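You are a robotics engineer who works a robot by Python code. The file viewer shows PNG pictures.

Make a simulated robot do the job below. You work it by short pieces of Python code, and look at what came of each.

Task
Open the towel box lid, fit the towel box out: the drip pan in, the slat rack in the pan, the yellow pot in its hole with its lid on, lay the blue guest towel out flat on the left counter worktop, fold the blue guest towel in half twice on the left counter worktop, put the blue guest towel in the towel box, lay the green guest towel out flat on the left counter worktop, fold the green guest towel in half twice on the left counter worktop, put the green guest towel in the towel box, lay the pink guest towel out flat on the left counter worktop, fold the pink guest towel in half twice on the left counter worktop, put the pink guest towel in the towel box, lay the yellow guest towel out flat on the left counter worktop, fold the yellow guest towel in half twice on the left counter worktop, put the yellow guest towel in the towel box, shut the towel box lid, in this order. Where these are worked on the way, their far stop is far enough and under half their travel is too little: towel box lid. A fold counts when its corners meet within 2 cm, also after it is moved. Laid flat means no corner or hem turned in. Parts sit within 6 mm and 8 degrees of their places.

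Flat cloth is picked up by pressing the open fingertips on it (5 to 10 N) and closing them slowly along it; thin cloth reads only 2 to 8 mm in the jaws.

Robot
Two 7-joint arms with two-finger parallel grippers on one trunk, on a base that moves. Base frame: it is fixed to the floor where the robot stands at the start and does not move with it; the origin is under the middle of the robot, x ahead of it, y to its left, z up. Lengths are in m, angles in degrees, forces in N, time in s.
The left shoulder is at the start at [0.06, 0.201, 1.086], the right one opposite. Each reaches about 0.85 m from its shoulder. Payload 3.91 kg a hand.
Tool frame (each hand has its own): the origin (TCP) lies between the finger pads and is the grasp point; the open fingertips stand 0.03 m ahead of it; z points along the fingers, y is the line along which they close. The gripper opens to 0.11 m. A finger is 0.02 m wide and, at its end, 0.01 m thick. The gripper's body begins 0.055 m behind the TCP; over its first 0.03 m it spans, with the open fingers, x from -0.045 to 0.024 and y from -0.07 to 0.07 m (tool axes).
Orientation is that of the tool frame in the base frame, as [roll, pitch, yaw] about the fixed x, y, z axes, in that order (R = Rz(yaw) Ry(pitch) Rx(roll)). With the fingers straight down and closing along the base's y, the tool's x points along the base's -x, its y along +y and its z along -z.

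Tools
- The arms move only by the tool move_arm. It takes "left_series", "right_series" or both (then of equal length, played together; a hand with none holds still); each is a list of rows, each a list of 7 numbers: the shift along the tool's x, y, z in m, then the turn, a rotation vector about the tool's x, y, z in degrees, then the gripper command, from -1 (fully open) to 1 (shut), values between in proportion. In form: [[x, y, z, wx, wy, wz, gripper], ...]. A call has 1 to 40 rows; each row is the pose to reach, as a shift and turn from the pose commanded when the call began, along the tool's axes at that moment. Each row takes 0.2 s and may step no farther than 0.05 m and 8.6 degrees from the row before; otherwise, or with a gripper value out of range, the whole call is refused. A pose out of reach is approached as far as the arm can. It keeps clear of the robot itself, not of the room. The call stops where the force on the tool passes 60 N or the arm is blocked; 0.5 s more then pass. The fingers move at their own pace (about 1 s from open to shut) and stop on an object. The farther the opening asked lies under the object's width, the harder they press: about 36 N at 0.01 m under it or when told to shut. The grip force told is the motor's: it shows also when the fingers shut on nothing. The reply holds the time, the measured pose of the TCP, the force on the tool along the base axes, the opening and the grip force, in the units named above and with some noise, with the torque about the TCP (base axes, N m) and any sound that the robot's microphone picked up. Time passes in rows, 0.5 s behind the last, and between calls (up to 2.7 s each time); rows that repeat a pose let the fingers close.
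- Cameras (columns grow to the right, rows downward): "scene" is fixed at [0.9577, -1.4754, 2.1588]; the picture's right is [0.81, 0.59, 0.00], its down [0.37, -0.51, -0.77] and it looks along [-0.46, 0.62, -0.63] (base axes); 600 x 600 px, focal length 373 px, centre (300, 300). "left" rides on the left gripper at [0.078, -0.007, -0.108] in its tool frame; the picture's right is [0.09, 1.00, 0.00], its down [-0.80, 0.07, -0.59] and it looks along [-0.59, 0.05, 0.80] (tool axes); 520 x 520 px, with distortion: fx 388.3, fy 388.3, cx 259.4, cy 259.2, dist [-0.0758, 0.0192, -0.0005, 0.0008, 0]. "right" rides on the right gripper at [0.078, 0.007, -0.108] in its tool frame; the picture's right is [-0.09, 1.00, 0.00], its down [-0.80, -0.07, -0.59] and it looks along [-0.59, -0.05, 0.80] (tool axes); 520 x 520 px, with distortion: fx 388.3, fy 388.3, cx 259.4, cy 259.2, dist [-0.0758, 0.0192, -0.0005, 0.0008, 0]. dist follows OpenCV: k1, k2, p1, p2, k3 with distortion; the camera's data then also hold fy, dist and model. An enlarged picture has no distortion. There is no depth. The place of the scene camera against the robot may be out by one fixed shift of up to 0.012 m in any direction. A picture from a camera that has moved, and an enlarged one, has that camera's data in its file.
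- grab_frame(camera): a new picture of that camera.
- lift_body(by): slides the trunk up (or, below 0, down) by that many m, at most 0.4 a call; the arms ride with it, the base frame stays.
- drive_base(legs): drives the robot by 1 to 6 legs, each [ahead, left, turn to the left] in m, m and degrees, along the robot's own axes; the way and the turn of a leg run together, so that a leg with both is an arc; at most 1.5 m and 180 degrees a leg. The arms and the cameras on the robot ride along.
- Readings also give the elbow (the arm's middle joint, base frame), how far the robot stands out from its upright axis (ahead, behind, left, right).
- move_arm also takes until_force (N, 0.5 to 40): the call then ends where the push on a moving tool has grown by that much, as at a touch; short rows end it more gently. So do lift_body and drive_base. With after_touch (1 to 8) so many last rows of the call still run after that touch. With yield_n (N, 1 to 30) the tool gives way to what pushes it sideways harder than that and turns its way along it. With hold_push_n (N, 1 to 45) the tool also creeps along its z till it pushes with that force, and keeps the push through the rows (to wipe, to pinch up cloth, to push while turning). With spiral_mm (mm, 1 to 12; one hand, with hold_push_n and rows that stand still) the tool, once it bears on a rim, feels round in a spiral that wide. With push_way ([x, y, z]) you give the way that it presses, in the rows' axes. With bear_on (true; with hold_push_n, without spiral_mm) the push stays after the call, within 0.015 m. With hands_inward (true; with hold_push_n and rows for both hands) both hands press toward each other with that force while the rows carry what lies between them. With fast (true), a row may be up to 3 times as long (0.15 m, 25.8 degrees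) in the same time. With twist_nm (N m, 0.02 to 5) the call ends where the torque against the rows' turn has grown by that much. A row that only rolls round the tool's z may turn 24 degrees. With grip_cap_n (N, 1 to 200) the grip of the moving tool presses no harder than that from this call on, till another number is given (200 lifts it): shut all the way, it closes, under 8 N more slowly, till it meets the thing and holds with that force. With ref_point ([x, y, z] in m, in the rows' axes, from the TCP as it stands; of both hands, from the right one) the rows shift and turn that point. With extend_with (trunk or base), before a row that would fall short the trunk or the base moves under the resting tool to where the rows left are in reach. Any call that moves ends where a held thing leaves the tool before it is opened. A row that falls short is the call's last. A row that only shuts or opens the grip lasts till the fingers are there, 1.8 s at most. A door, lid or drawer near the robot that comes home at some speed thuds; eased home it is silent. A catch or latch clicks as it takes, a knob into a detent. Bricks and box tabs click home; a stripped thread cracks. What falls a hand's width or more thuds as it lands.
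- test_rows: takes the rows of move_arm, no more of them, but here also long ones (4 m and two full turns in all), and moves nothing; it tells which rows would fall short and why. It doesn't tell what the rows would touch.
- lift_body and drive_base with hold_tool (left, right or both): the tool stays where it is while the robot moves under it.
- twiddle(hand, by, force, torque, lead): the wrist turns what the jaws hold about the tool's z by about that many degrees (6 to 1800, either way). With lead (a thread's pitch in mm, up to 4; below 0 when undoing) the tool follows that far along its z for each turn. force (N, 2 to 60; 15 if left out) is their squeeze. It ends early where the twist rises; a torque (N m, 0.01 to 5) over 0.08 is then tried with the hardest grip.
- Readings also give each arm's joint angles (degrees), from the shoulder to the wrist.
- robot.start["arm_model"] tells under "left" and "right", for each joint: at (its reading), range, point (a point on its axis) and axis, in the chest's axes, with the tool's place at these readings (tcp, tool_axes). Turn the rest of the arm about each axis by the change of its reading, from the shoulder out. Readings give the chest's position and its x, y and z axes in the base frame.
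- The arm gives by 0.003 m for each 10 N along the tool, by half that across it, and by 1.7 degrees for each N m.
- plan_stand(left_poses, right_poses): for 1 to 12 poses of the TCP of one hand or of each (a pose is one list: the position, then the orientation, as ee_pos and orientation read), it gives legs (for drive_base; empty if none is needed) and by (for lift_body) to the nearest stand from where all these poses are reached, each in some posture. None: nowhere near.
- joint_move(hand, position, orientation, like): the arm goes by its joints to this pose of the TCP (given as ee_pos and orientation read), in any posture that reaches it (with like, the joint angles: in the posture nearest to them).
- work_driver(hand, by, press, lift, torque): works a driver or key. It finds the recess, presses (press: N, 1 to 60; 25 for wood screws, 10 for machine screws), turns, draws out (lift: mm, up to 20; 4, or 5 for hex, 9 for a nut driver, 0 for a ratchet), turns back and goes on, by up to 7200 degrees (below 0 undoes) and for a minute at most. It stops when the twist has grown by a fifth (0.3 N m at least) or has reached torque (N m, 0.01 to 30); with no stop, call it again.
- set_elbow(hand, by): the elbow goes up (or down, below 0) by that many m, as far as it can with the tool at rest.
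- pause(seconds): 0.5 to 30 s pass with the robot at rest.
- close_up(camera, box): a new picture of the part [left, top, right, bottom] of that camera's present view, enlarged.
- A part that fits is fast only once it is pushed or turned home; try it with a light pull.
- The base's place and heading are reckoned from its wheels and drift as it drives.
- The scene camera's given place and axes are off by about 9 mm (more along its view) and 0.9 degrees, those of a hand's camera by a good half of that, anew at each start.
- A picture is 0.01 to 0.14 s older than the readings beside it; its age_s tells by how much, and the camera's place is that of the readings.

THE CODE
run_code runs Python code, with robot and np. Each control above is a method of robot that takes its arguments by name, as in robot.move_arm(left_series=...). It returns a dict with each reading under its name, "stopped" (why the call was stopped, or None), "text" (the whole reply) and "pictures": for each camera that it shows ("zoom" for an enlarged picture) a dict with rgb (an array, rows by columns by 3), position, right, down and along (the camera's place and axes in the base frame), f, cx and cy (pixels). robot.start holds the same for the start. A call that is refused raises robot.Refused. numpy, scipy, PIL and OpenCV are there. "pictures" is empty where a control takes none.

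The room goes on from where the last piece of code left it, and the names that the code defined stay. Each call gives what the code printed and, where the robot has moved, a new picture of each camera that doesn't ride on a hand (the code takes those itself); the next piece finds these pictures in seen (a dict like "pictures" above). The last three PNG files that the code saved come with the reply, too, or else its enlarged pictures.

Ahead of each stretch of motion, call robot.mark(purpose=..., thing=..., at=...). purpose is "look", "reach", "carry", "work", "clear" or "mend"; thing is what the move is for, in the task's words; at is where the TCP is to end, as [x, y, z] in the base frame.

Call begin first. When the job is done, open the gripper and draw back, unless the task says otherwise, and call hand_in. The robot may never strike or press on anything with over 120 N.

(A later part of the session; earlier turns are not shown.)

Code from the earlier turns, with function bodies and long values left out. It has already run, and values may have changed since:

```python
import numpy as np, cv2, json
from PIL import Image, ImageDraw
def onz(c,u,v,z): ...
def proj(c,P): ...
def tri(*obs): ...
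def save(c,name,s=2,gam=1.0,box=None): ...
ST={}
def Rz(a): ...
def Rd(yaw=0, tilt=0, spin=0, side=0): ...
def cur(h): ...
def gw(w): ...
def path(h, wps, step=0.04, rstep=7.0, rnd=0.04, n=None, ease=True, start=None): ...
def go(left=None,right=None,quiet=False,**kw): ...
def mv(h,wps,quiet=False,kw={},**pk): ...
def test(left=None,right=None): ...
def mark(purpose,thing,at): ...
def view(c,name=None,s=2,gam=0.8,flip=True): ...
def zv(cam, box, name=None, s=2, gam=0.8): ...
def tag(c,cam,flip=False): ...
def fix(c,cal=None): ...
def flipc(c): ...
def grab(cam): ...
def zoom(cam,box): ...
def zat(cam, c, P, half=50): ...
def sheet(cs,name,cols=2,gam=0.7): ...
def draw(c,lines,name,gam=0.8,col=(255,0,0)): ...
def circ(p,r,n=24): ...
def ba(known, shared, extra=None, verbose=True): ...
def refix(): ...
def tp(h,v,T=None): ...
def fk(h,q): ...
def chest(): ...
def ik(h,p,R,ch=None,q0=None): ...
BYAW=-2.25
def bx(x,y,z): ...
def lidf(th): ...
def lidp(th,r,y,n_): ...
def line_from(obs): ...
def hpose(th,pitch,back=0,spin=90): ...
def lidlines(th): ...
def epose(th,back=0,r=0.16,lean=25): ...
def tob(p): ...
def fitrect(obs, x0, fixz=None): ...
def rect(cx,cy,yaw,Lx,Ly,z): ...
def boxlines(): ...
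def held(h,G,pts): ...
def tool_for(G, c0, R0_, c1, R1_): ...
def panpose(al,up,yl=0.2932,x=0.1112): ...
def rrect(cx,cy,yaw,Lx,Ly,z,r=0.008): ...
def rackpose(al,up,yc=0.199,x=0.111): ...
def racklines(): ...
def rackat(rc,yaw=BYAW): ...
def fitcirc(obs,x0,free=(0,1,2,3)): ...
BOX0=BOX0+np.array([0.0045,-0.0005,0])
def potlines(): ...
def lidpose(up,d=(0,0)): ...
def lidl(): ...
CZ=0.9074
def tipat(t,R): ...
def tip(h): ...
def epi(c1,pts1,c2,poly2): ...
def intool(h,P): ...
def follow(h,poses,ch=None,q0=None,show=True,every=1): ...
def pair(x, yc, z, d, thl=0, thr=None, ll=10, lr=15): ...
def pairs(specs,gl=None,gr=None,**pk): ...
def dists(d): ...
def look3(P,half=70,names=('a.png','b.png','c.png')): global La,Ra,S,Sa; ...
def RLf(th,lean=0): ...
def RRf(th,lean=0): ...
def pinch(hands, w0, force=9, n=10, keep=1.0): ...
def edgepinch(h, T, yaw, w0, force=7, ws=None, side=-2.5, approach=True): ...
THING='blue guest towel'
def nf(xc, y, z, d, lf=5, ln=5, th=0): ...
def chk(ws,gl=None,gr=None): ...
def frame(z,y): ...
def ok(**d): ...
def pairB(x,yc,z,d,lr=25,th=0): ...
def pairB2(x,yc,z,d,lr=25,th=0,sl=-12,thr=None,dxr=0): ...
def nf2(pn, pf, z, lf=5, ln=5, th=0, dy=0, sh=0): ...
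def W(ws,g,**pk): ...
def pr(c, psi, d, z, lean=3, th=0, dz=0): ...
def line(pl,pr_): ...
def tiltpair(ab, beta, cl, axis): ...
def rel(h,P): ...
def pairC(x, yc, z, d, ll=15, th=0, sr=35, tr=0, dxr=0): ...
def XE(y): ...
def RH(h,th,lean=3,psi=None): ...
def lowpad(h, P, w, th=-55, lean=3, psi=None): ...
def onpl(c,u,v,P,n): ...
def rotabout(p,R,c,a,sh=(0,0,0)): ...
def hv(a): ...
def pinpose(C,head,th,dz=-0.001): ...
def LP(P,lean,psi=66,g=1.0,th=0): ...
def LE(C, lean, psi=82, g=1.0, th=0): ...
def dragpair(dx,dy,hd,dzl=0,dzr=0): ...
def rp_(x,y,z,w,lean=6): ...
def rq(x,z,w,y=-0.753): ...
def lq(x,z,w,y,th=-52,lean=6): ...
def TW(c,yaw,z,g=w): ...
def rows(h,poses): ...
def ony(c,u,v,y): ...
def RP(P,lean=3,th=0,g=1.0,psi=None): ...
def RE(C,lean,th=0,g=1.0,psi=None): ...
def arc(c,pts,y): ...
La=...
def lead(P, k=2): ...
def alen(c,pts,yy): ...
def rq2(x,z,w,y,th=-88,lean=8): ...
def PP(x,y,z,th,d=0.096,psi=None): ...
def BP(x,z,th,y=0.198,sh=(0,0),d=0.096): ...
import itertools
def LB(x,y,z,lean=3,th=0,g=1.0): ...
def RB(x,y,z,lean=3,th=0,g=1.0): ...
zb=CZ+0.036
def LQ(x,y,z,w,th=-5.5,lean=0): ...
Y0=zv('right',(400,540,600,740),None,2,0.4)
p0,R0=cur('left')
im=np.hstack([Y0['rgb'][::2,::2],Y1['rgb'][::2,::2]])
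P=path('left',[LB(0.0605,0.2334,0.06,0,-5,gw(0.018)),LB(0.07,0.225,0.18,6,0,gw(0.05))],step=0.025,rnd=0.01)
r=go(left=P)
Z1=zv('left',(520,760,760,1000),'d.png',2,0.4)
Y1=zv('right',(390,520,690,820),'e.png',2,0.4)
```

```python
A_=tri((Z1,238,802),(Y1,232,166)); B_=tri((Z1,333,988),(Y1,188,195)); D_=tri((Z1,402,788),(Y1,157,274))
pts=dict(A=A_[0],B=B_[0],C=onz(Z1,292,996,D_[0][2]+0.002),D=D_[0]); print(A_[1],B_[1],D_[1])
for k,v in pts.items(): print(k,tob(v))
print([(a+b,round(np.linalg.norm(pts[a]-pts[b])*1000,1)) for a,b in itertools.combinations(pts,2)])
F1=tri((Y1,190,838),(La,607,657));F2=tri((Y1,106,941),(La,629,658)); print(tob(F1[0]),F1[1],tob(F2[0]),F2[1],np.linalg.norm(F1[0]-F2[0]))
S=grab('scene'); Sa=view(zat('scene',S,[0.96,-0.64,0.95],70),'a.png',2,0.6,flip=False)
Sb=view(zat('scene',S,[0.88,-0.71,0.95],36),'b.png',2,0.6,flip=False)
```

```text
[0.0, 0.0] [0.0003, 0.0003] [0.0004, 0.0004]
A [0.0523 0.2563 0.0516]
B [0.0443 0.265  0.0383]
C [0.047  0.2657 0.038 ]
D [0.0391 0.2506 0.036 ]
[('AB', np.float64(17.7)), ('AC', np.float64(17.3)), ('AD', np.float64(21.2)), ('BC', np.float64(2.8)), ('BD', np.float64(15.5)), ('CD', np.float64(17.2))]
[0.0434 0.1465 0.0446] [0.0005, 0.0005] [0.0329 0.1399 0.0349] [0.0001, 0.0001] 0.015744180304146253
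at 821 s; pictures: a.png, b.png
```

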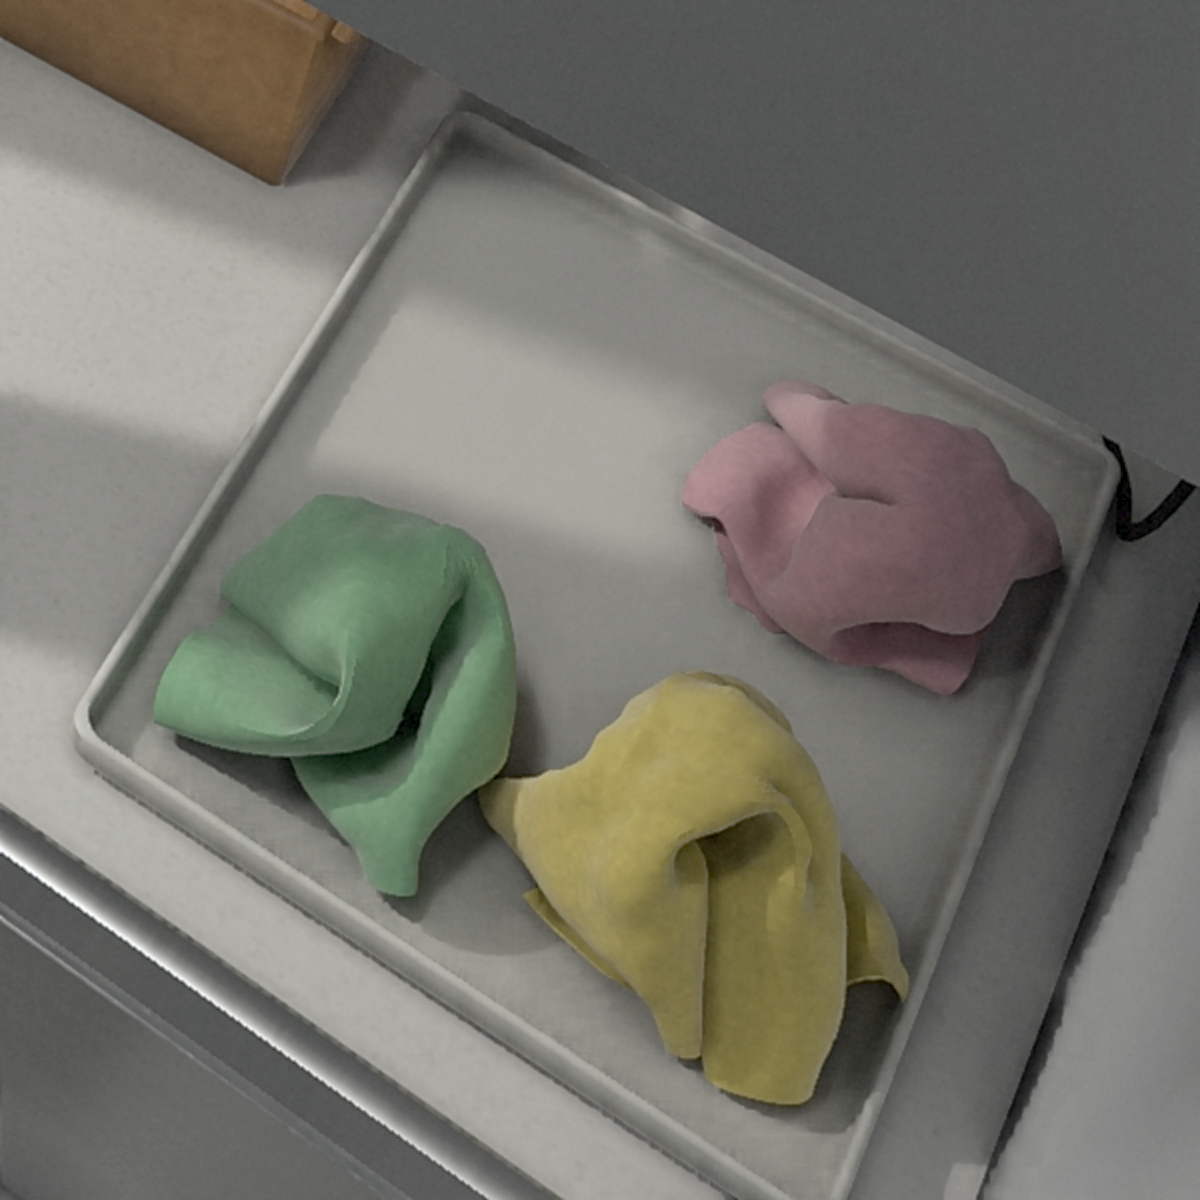

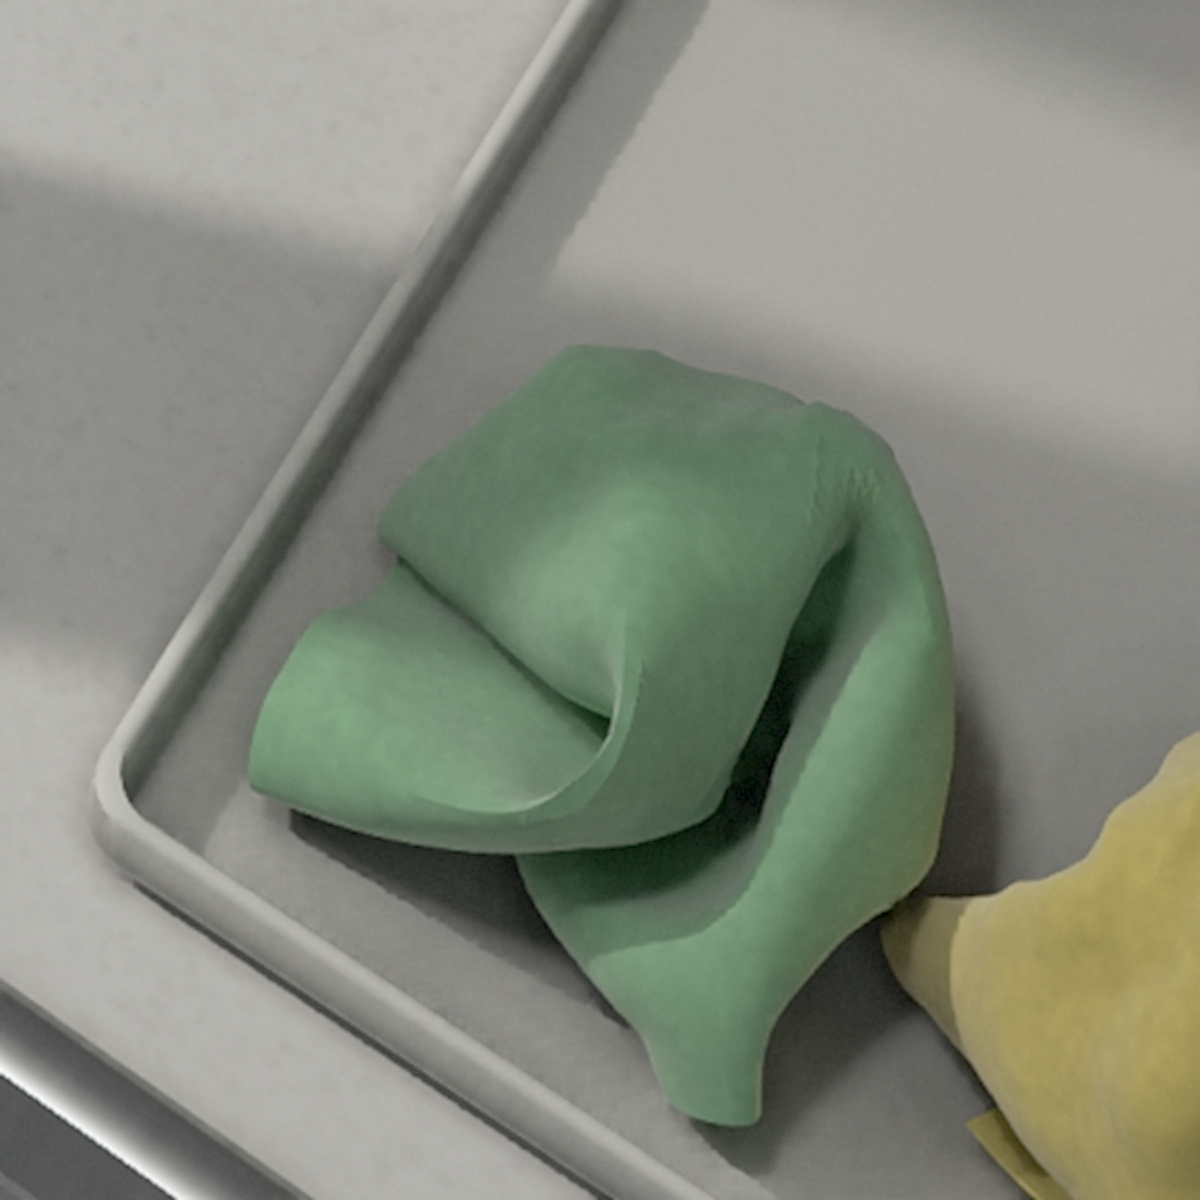

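```python
print(tob(onz(Z1,415,300,CZ+0.036)),tob(onz(Z1,325,310,CZ+0.039)),tob(onz(Z1,197,318,CZ+0.052)))
mark('mend',THING,bx(0.06,0.222,0.067))
r=go(left=lead(path('left',[LQ(0.0445,0.221,0.075,0.034),LQ(0.0445,0.221,0.046,0.034)],step=0.025,rstep=4,rnd=0.01),2),quiet=True)
r=go(left=path('left',[LQ(0.0445,0.221,0.032,0.034)],step=0.003,ease=False),until_force=2.5)
Z0=zv('left',(420,540,760,880),'d.png',2,0.4)
p0,R0=cur('left')
if r['left_contact_force'][2]>1.2:
    r=go(left=[(p0,R0,gw(0.030)),(p0,R0,gw(0.026)),(p0,R0,gw(0.0235)),(p0,R0,gw(0.0235)),(p0,R0,gw(0.0235))])
Z1=zv('left',(420,540,760,880),'e.png',2,0.4); Y1=zv('right',(390,520,690,820),'c.png',2,0.4)
```

```text
[0.0379 0.2128 0.036 ] [0.0458 0.2154 0.039 ] [0.057  0.2218 0.052 ]
t=824.0 stop=stopped in row 5 (left hand): the force on the tool changed by as much as was asked; the commanded pose now lies on the row's line, as far along as the tool got
 l p=[0.6137, -0.2782, 0.973] o=[174.7, 0.1, 87.9] F=[-0.4, -0.1, 1.2] M=[-0.01, -0.04, 0.01] w=0.0342 gf=0.1 q=[-42.4, 46.9, -89.6, 115.6, -133.7, -52.1, 24.2]
  >> left joints allow a turn about the tool's z of: [220.0, 0.0] | stopped in row 5 (left hand): the force on the tool changed by as much as was asked; the commanded pose now lies on the row's line, as far along as the tool got
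at 824 s; pictures: scene, d.png, e.png, c.png
```

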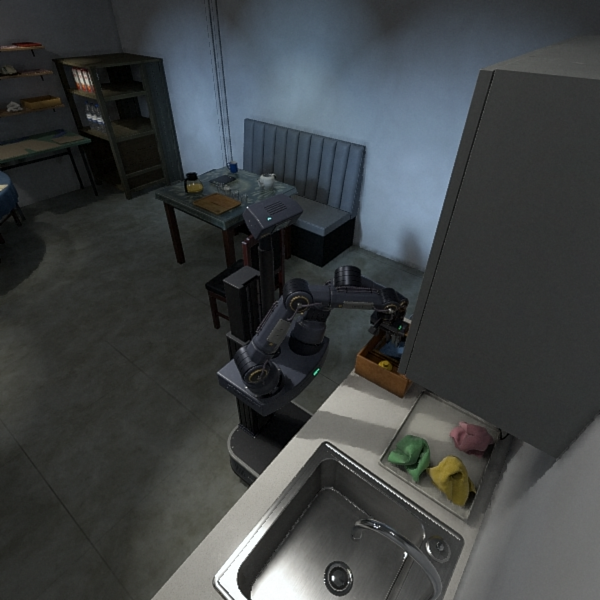

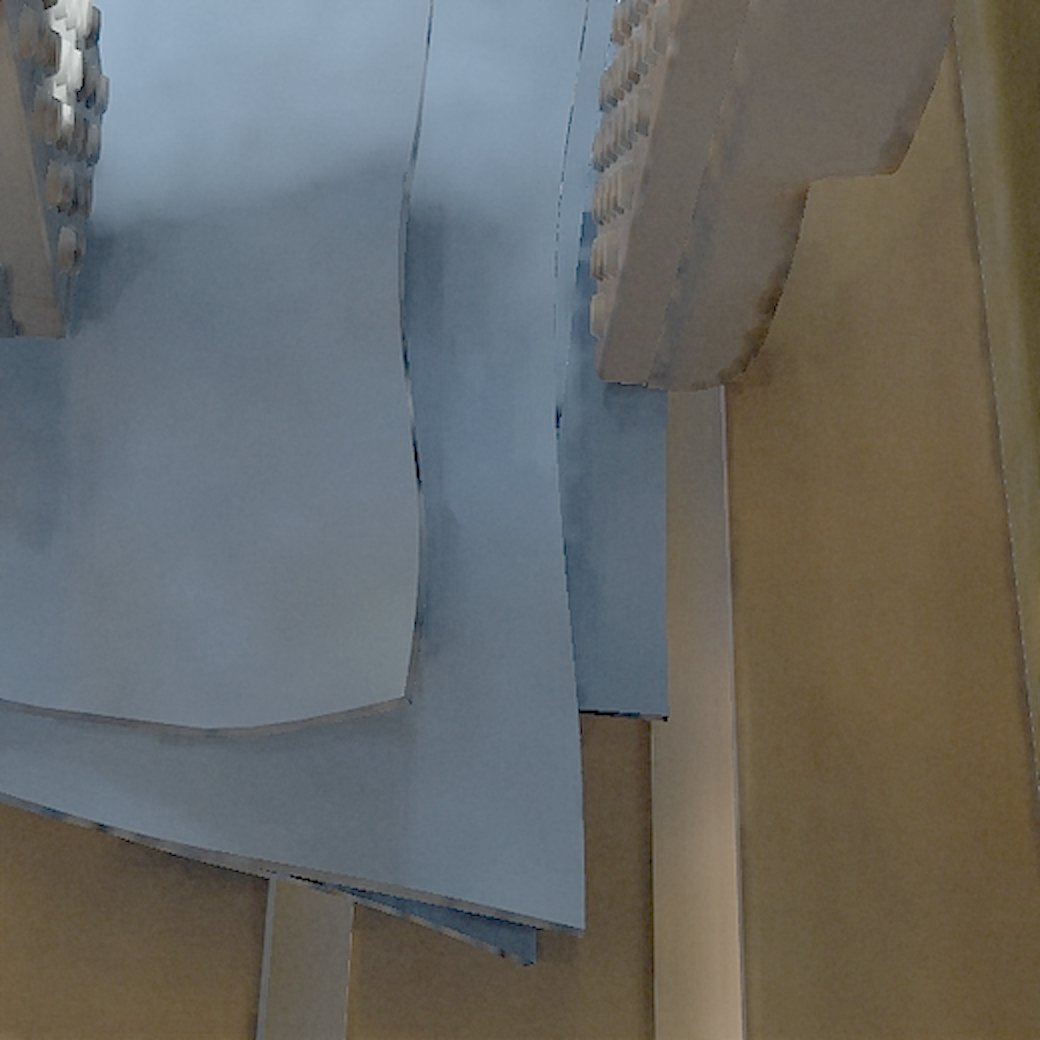

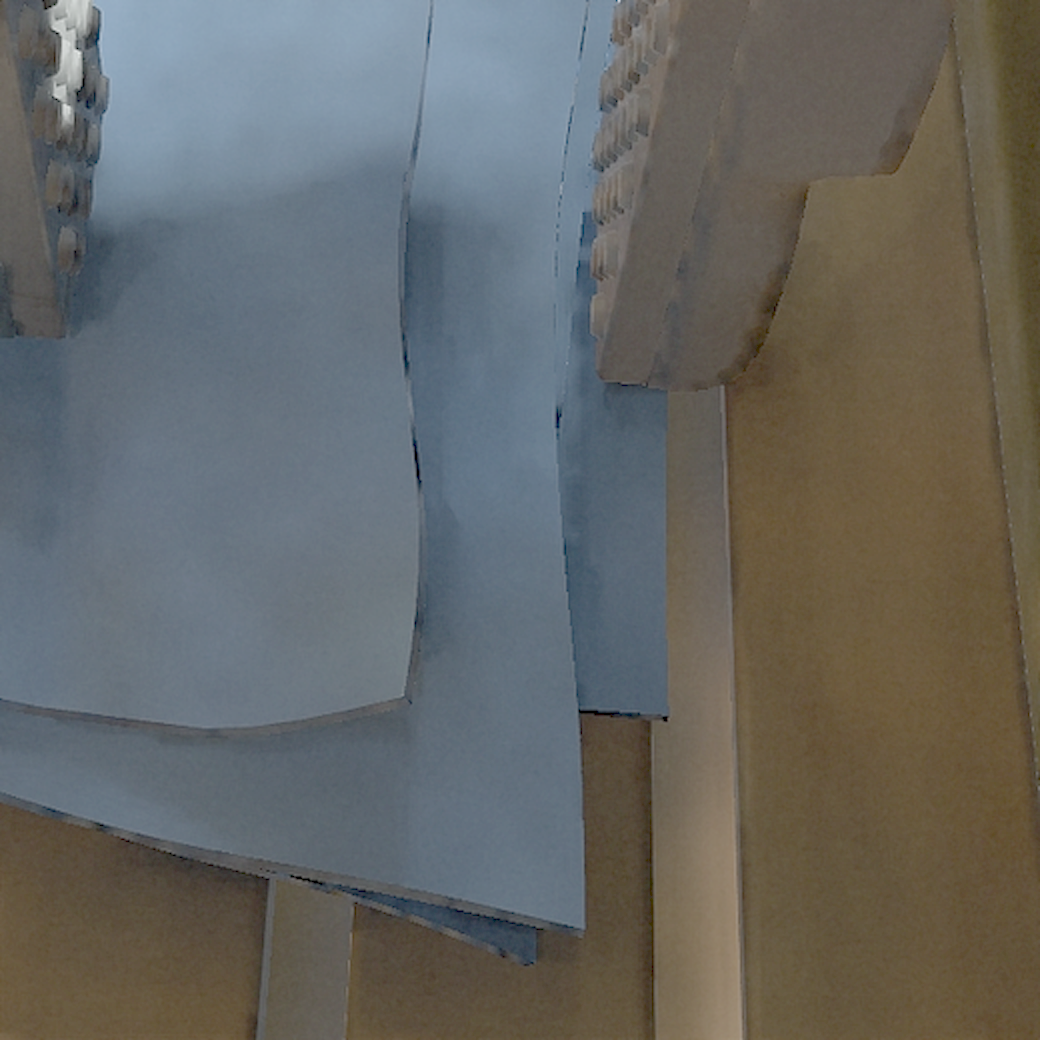

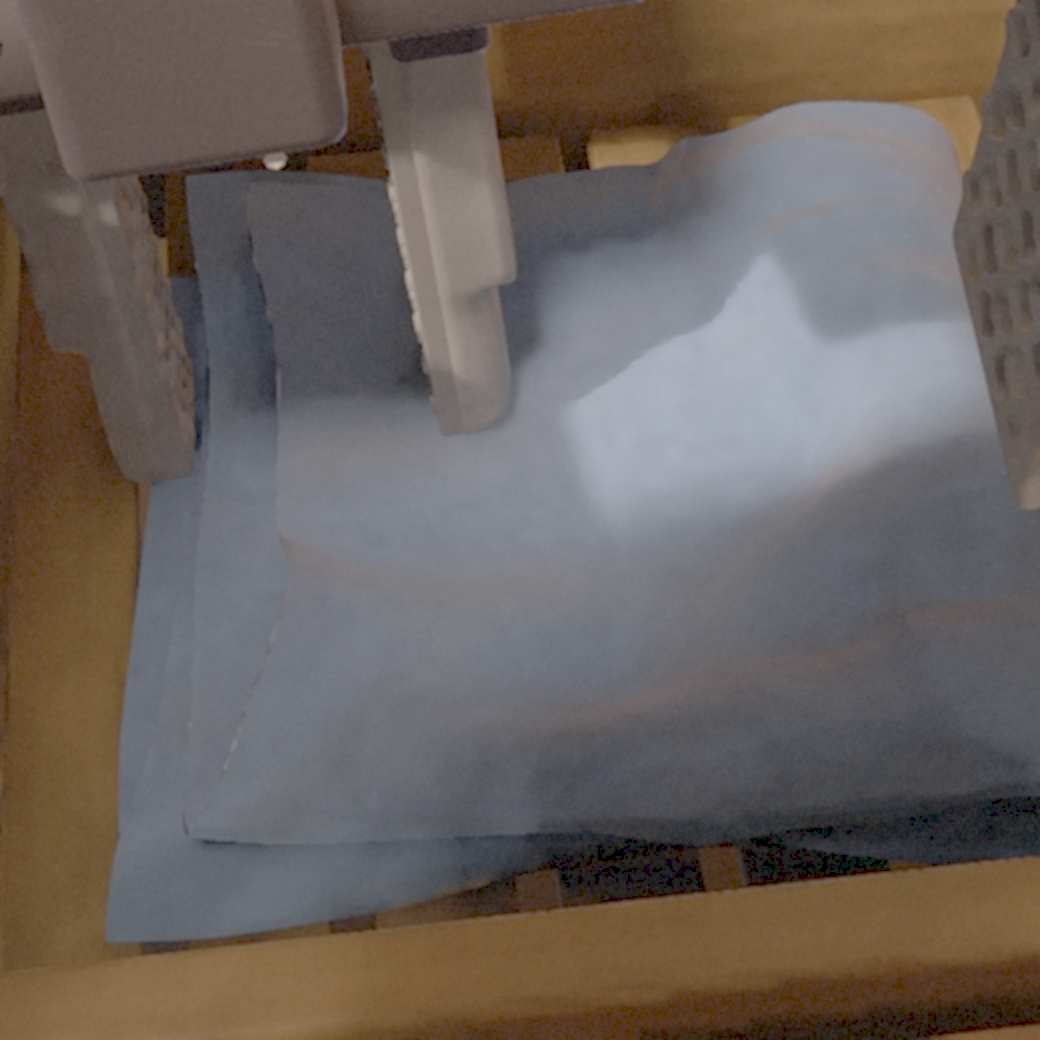

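```python
p,R=cur('left'); print(p,tob(tip('left')),ST['left_width'],ST['left_contact_force'])
mark('work',THING,p)
r=go(left=[(p,R,gw(w_)) for w_ in (0.030,0.026,0.0235,0.0235,0.0235)])
z=zv('right',(390,520,690,820),'a.png',2,0.6)
end=LB(0.07,0.225,0.18,6,0,gw(0.0235))
mark('clear',THING,end[0])
p,R=cur('left')
mv('left',[(p+[0,0,0.03],R,gw(0.0235)),end],step=0.03)
zl=zv('left',(520,760,760,1000),'b.png',2,0.8); zr=zv('right',(390,520,690,820),'c.png',2,0.6)
```

```text
[ 0.6137 -0.2782  0.973 ] [0.0616 0.2203 0.0357] 0.0342 [-0.4, -0.1, 1.2]
t=825.9 stop=None
 l p=[0.6134, -0.278, 0.9729] o=[174.7, 0.0, 87.9] F=[-0.2, -0.1, 0.8] M=[-0.01, 0.01, 0.01] w=0.0230 gf=0.2 q=[-42.4, 46.8, -89.6, 115.8, -133.6, -51.9, 24.1]
  >> left joints allow a turn about the tool's z of: [220.0, 0.0]
t=827.9 stop=None
 l p=[0.6241, -0.2703, 1.1169] o=[179.6, 6.1, 87.8] F=[-0.3, 0.1, 0.0] M=[-0.02, -0.05, 0.02] w=0.0230 gf=0.1 q=[-48.6, 42.0, -104.0, 94.8, -146.9, -83.9, 34.8]
  >> left joints allow a turn about the tool's z of: [220.0, -10.0]
at 828 s; pictures: scene, a.png, b.png, c.png
```

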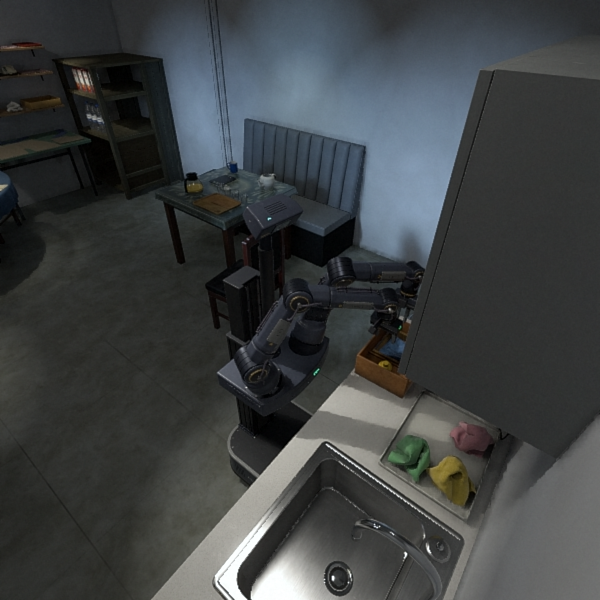

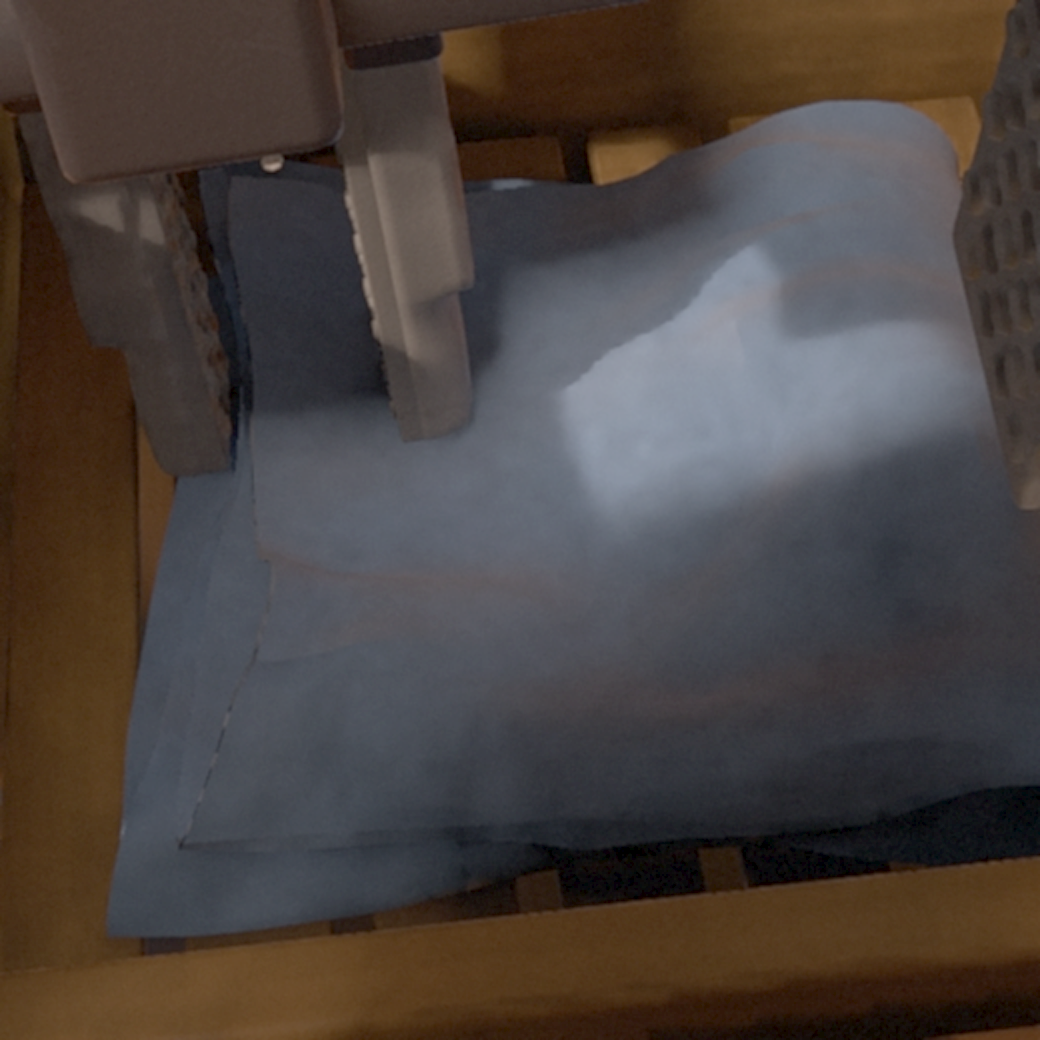

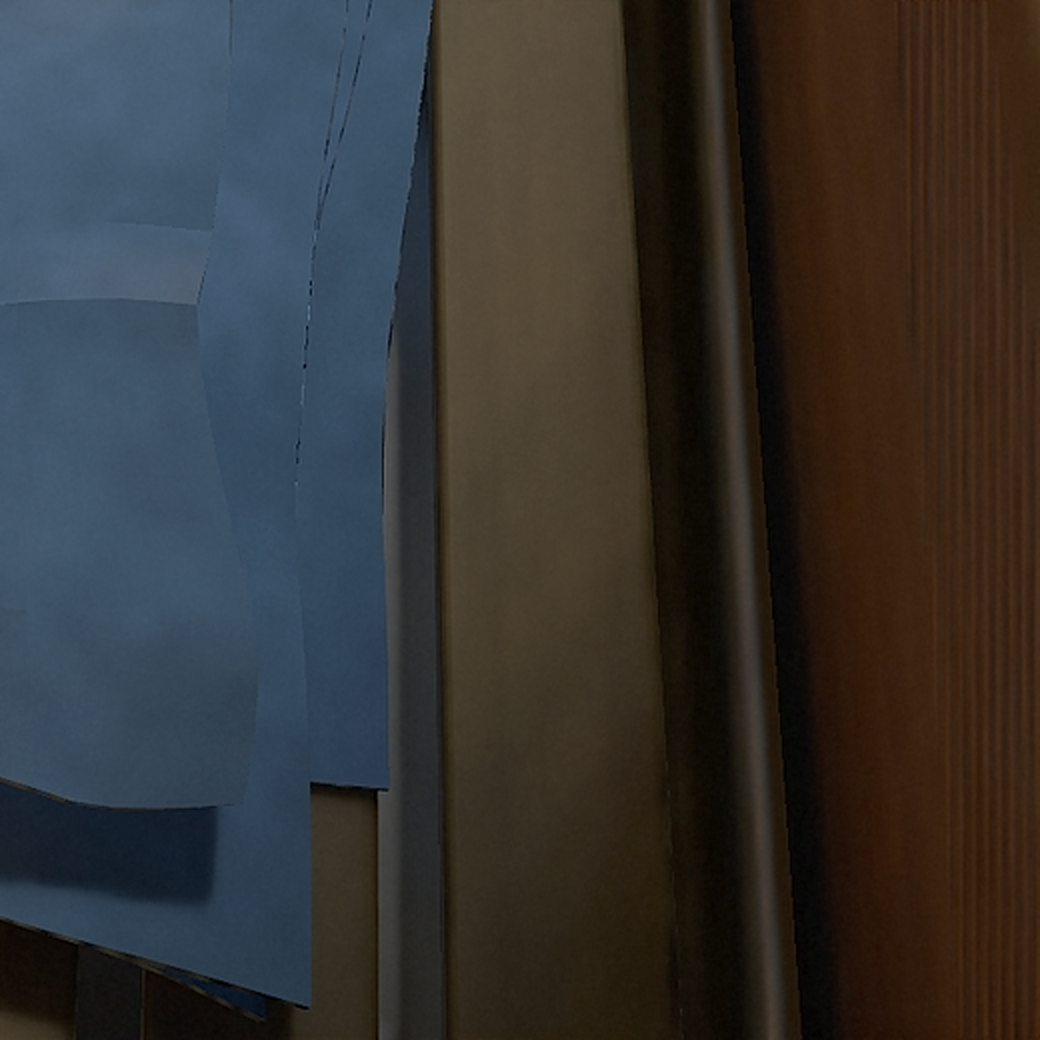

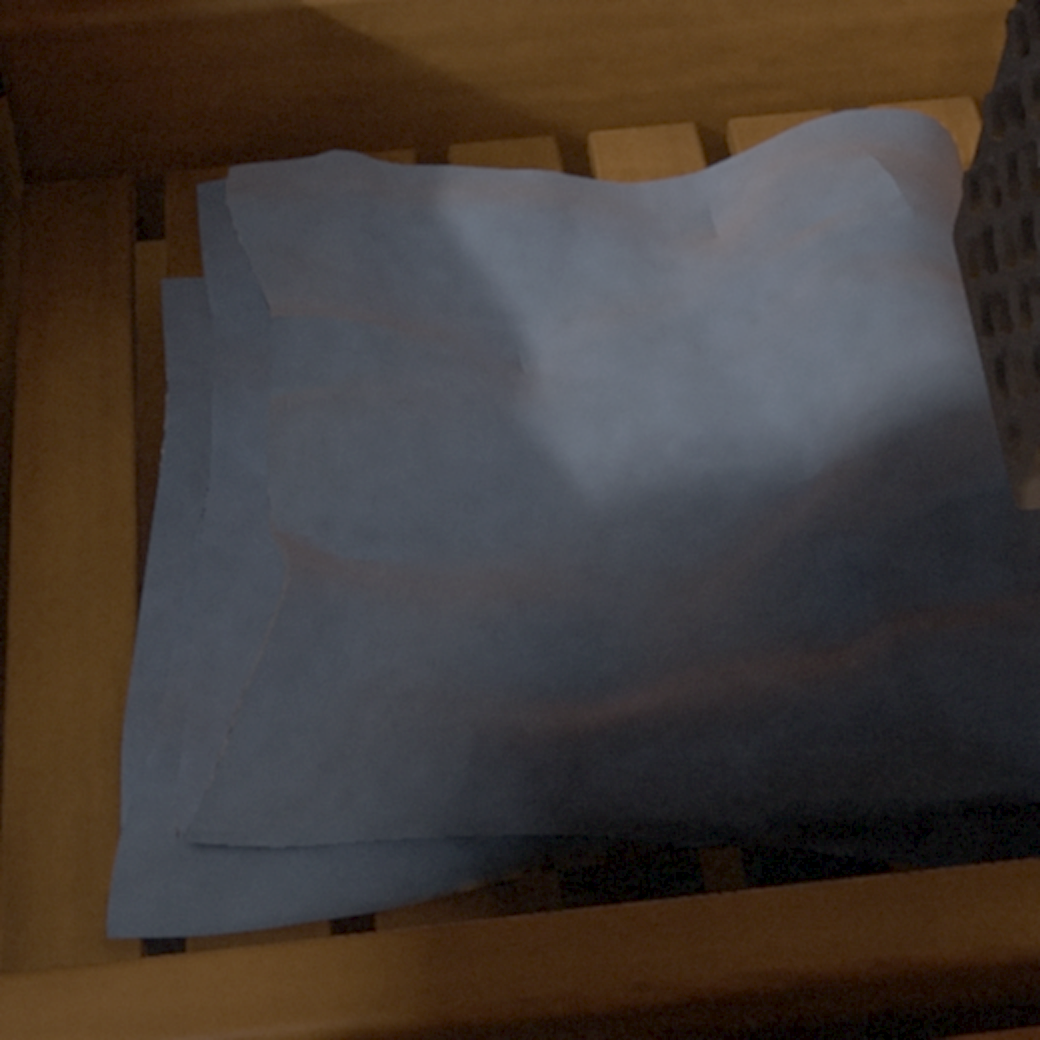

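```python
pts={'A':((246,803),(229,167)),'B':((311,1008),(197,185)),'D':((388,791),(161,279))}
Q={}
for k,(a,b) in pts.items():
    p,res=tri((zl,*a),(zr,*b)); Q[k]=tob(p); print(k,Q[k].round(4),res)
Q['C']=tob(onz(zl,265,1019,bx(0,0,0.037)[2])); print('C',Q['C'])
import itertools
for a,b in itertools.combinations(Q,2): print(a,b,round(np.linalg.norm(Q[a]-Q[b])*1000,1),round(np.linalg.norm((Q[a]-Q[b])[:2])*1000,1))
f1=tob(onz(zr,182,838,bx(0,0,0.039)[2])); f2=tob(onz(zr,107,938,bx(0,0,0.036)[2])); print(f1,f2,np.linalg.norm(f1-f2))
La=view(grab('left'),'b.png',2,0.8)
```

```text
A [0.0517 0.2564 0.0515] [0.0002, 0.0002]
B [0.0459 0.2666 0.0389] [0.0003, 0.0003]
D [0.0399 0.2507 0.0349] [0.0002, 0.0002]
C [0.0488 0.2672 0.037 ]
A B 17.2 11.7
A D 21.2 13.1
A C 18.3 11.2
B D 17.4 17.0
B C 3.6 3.0
D C 18.9 18.8
[0.0426 0.1504 0.039 ] [0.0332 0.1397 0.036 ] 0.014498055849261062
at 828 s; pictures: b.png
```

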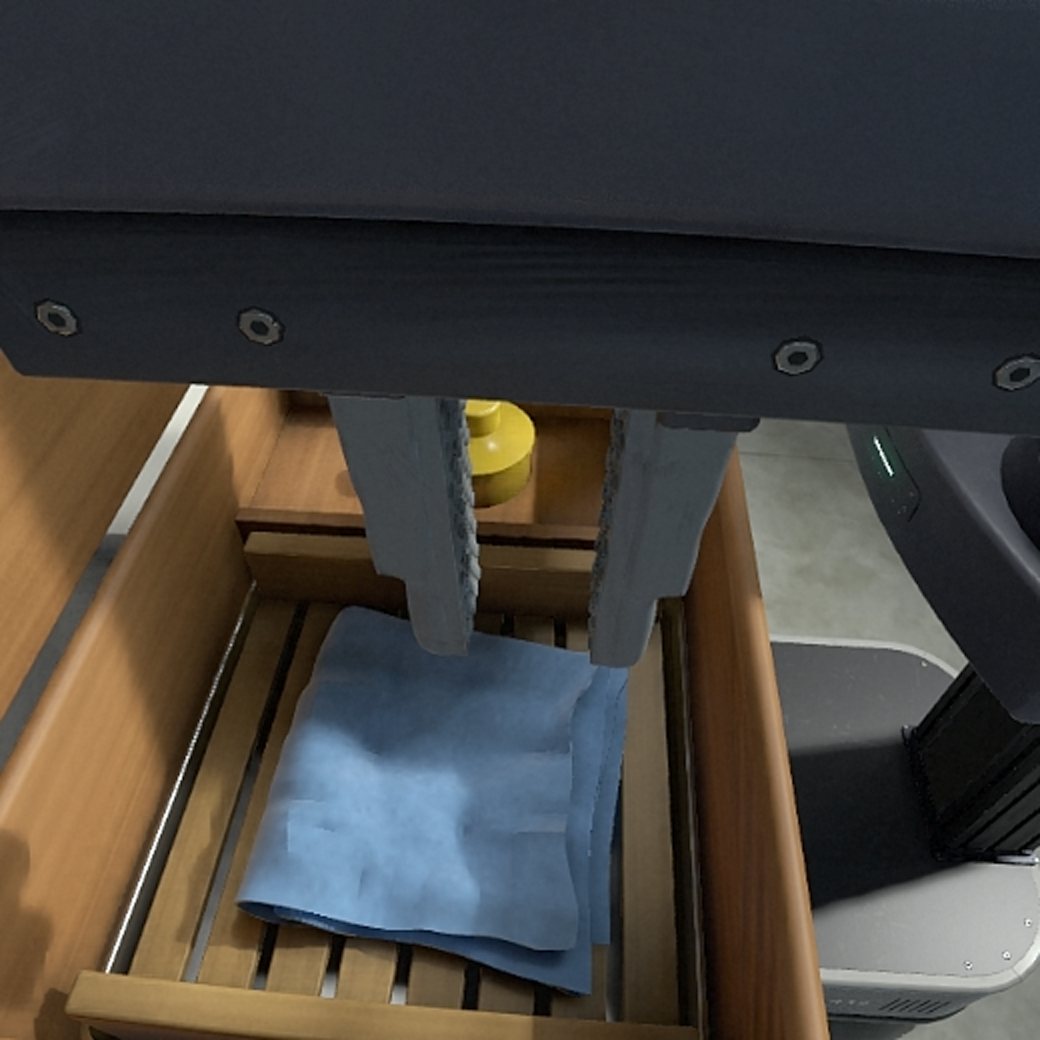

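```python
def orthob(c,z,xr,yr,res=0.0002,name='a.png',gam=0.7,grid=0.01):
    xs=np.arange(xr[1],xr[0],-res); ys=np.arange(yr[1],yr[0],-res)
    X,Y=np.meshgrid(xs,ys,indexing='ij')
    P=np.stack([X,Y,np.full_like(X,z)],-1)@Rz(BYAW).T+BOX0
    uv=proj(c,P).astype(np.float32)
    im=cv2.remap(c['rgb'],uv[...,0],uv[...,1],cv2.INTER_CUBIC,borderValue=0)
    o=(255*(im/255.)**gam).astype(np.uint8).copy(); ov=o.copy()
    for x in np.arange(np.ceil(xr[0]/grid)*grid,xr[1],grid):
        r=int(round((xr[1]-x)/res)); cv2.line(ov,(0,r),(o.shape[1],r),(255,255,0),1)
    for y in np.arange(np.ceil(yr[0]/grid)*grid,yr[1],grid):
        k=int(round((yr[1]-y)/res)); cv2.line(ov,(k,0),(k,o.shape[0]),(255,255,0),1)
    o=cv2.addWeighted(o,0.85,ov,0.15,0)
    for x in np.arange(np.ceil(xr[0]/grid)*grid,xr[1],grid):
        r=int(round((xr[1]-x)/res)); cv2.putText(o,'%.2f'%x,(2,r-2),0,0.4,(255,60,60),1,cv2.LINE_AA)
    for y in np.arange(np.ceil(yr[0]/grid)*grid,yr[1],grid):
        k=int(round((yr[1]-y)/res)); cv2.putText(o,'%.2f'%y,(k+2,12),0,0.4,(255,60,60),1,cv2.LINE_AA)
    Image.fromarray(o).save(name)
zr2=zv('right',(390,540,660,810),None,2,0.6)
orthob(zr2,0.036,(0.005,0.11),(0.12,0.29),0.00015,'a.png',0.5)
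zl2=zv('left',(480,560,900,1000),None,2,0.8)
orthob(zl2,0.036,(0.005,0.11),(0.12,0.29),0.00015,'b.png',0.6)
print(BYAW)
```

```text
-2.25
at 828 s; pictures: a.png, b.png
```

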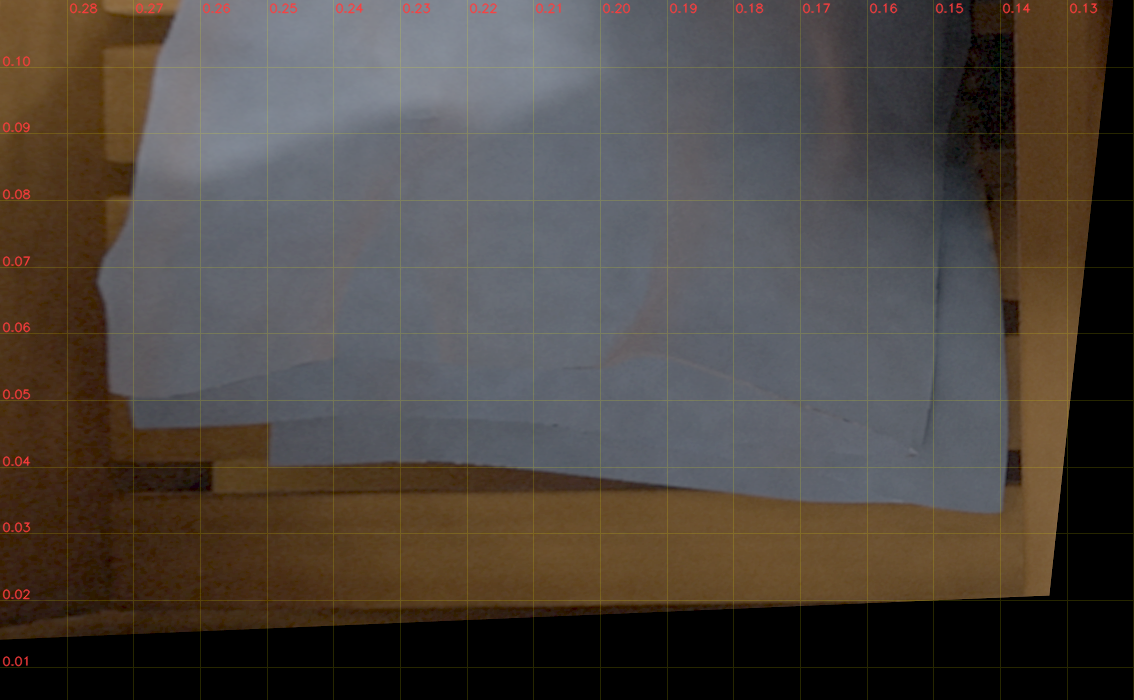

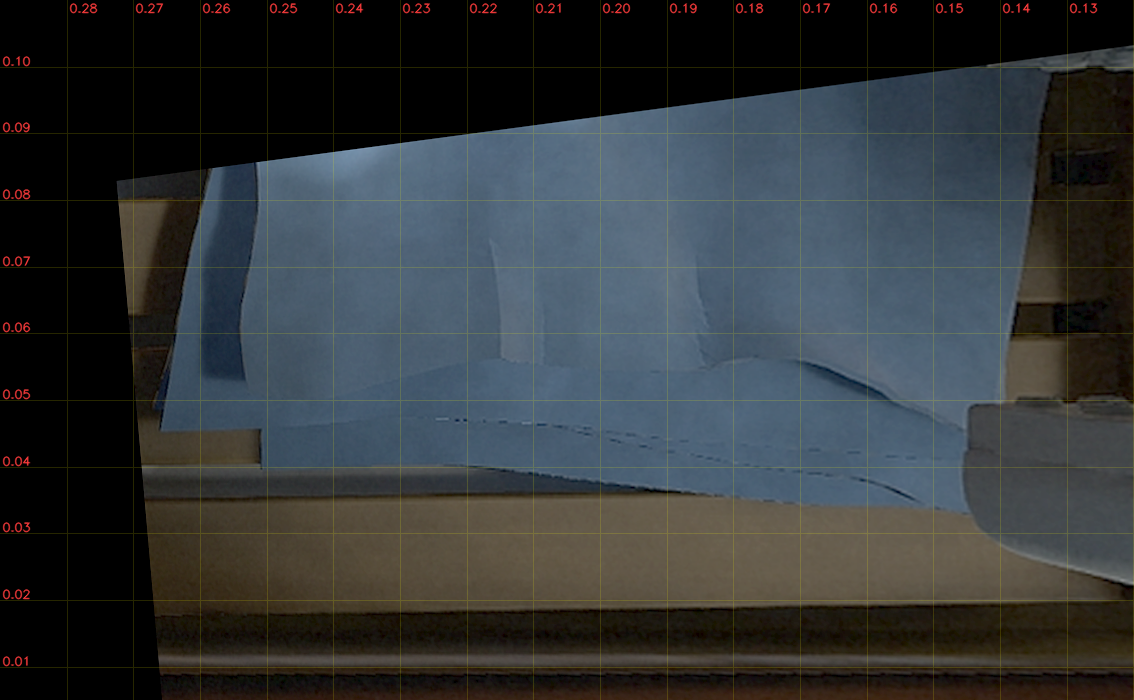

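```python
def OS(c,z,w,side=0,yaw=-3,tilt=3):
    R=Rd(-180+BYAW+yaw,tilt,0,side); return (tipat(bx(c[0],c[1],z),R),R,gw(w))
c0=(0.0315,0.1975)
wps=[OS((0.05,0.21),0.15,0.05,0,30),OS(c0,0.11,0.075),OS(c0,0.047,0.075)]
P=path('left',wps,step=0.035,rnd=0.02)
rr=test(left=P)
if 'every row' in rr['text']:
    mark('reach',THING,P[-1][0]); r=go(left=P,until_force=8) if False else go(left=P[:-4])
    if np.linalg.norm(r['left_contact_force'])<2: r=go(left=P[-4:])
    zl=zv('left',(200,480,840,1040),'a.png',2,0.7); zr=zv('right',(330,520,690,880),'b.png',2,0.6)
```

```text
every row is in reach
t=830.9 stop=None
 l p=[0.5919, -0.2971, 1.0566] o=[179.9, 2.9, 3.1] F=[-0.3, 0.2, 0.1] M=[-0.02, -0.05, 0.02] w=0.0691 gf=0.1 q=[-55.3, 46.5, -102.8, 109.2, -148.5, -70.9, -48.8]
  >> left joints allow a turn about the tool's z of: [130.0, 0.0]
t=832.1 stop=None
 l p=[0.5859, -0.2998, 0.9834] o=[179.9, 2.9, -5.2] F=[-0.3, 0.0, 0.4] M=[0.01, -0.06, 0.02] w=0.0752 gf=0.1 q=[-48.1, 45.3, -89.9, 116.5, -146.1, -55.9, -57.3]
  >> left joints allow a turn about the tool's z of: [130.0, 0.0]
at 832 s; pictures: scene, a.png, b.png
```

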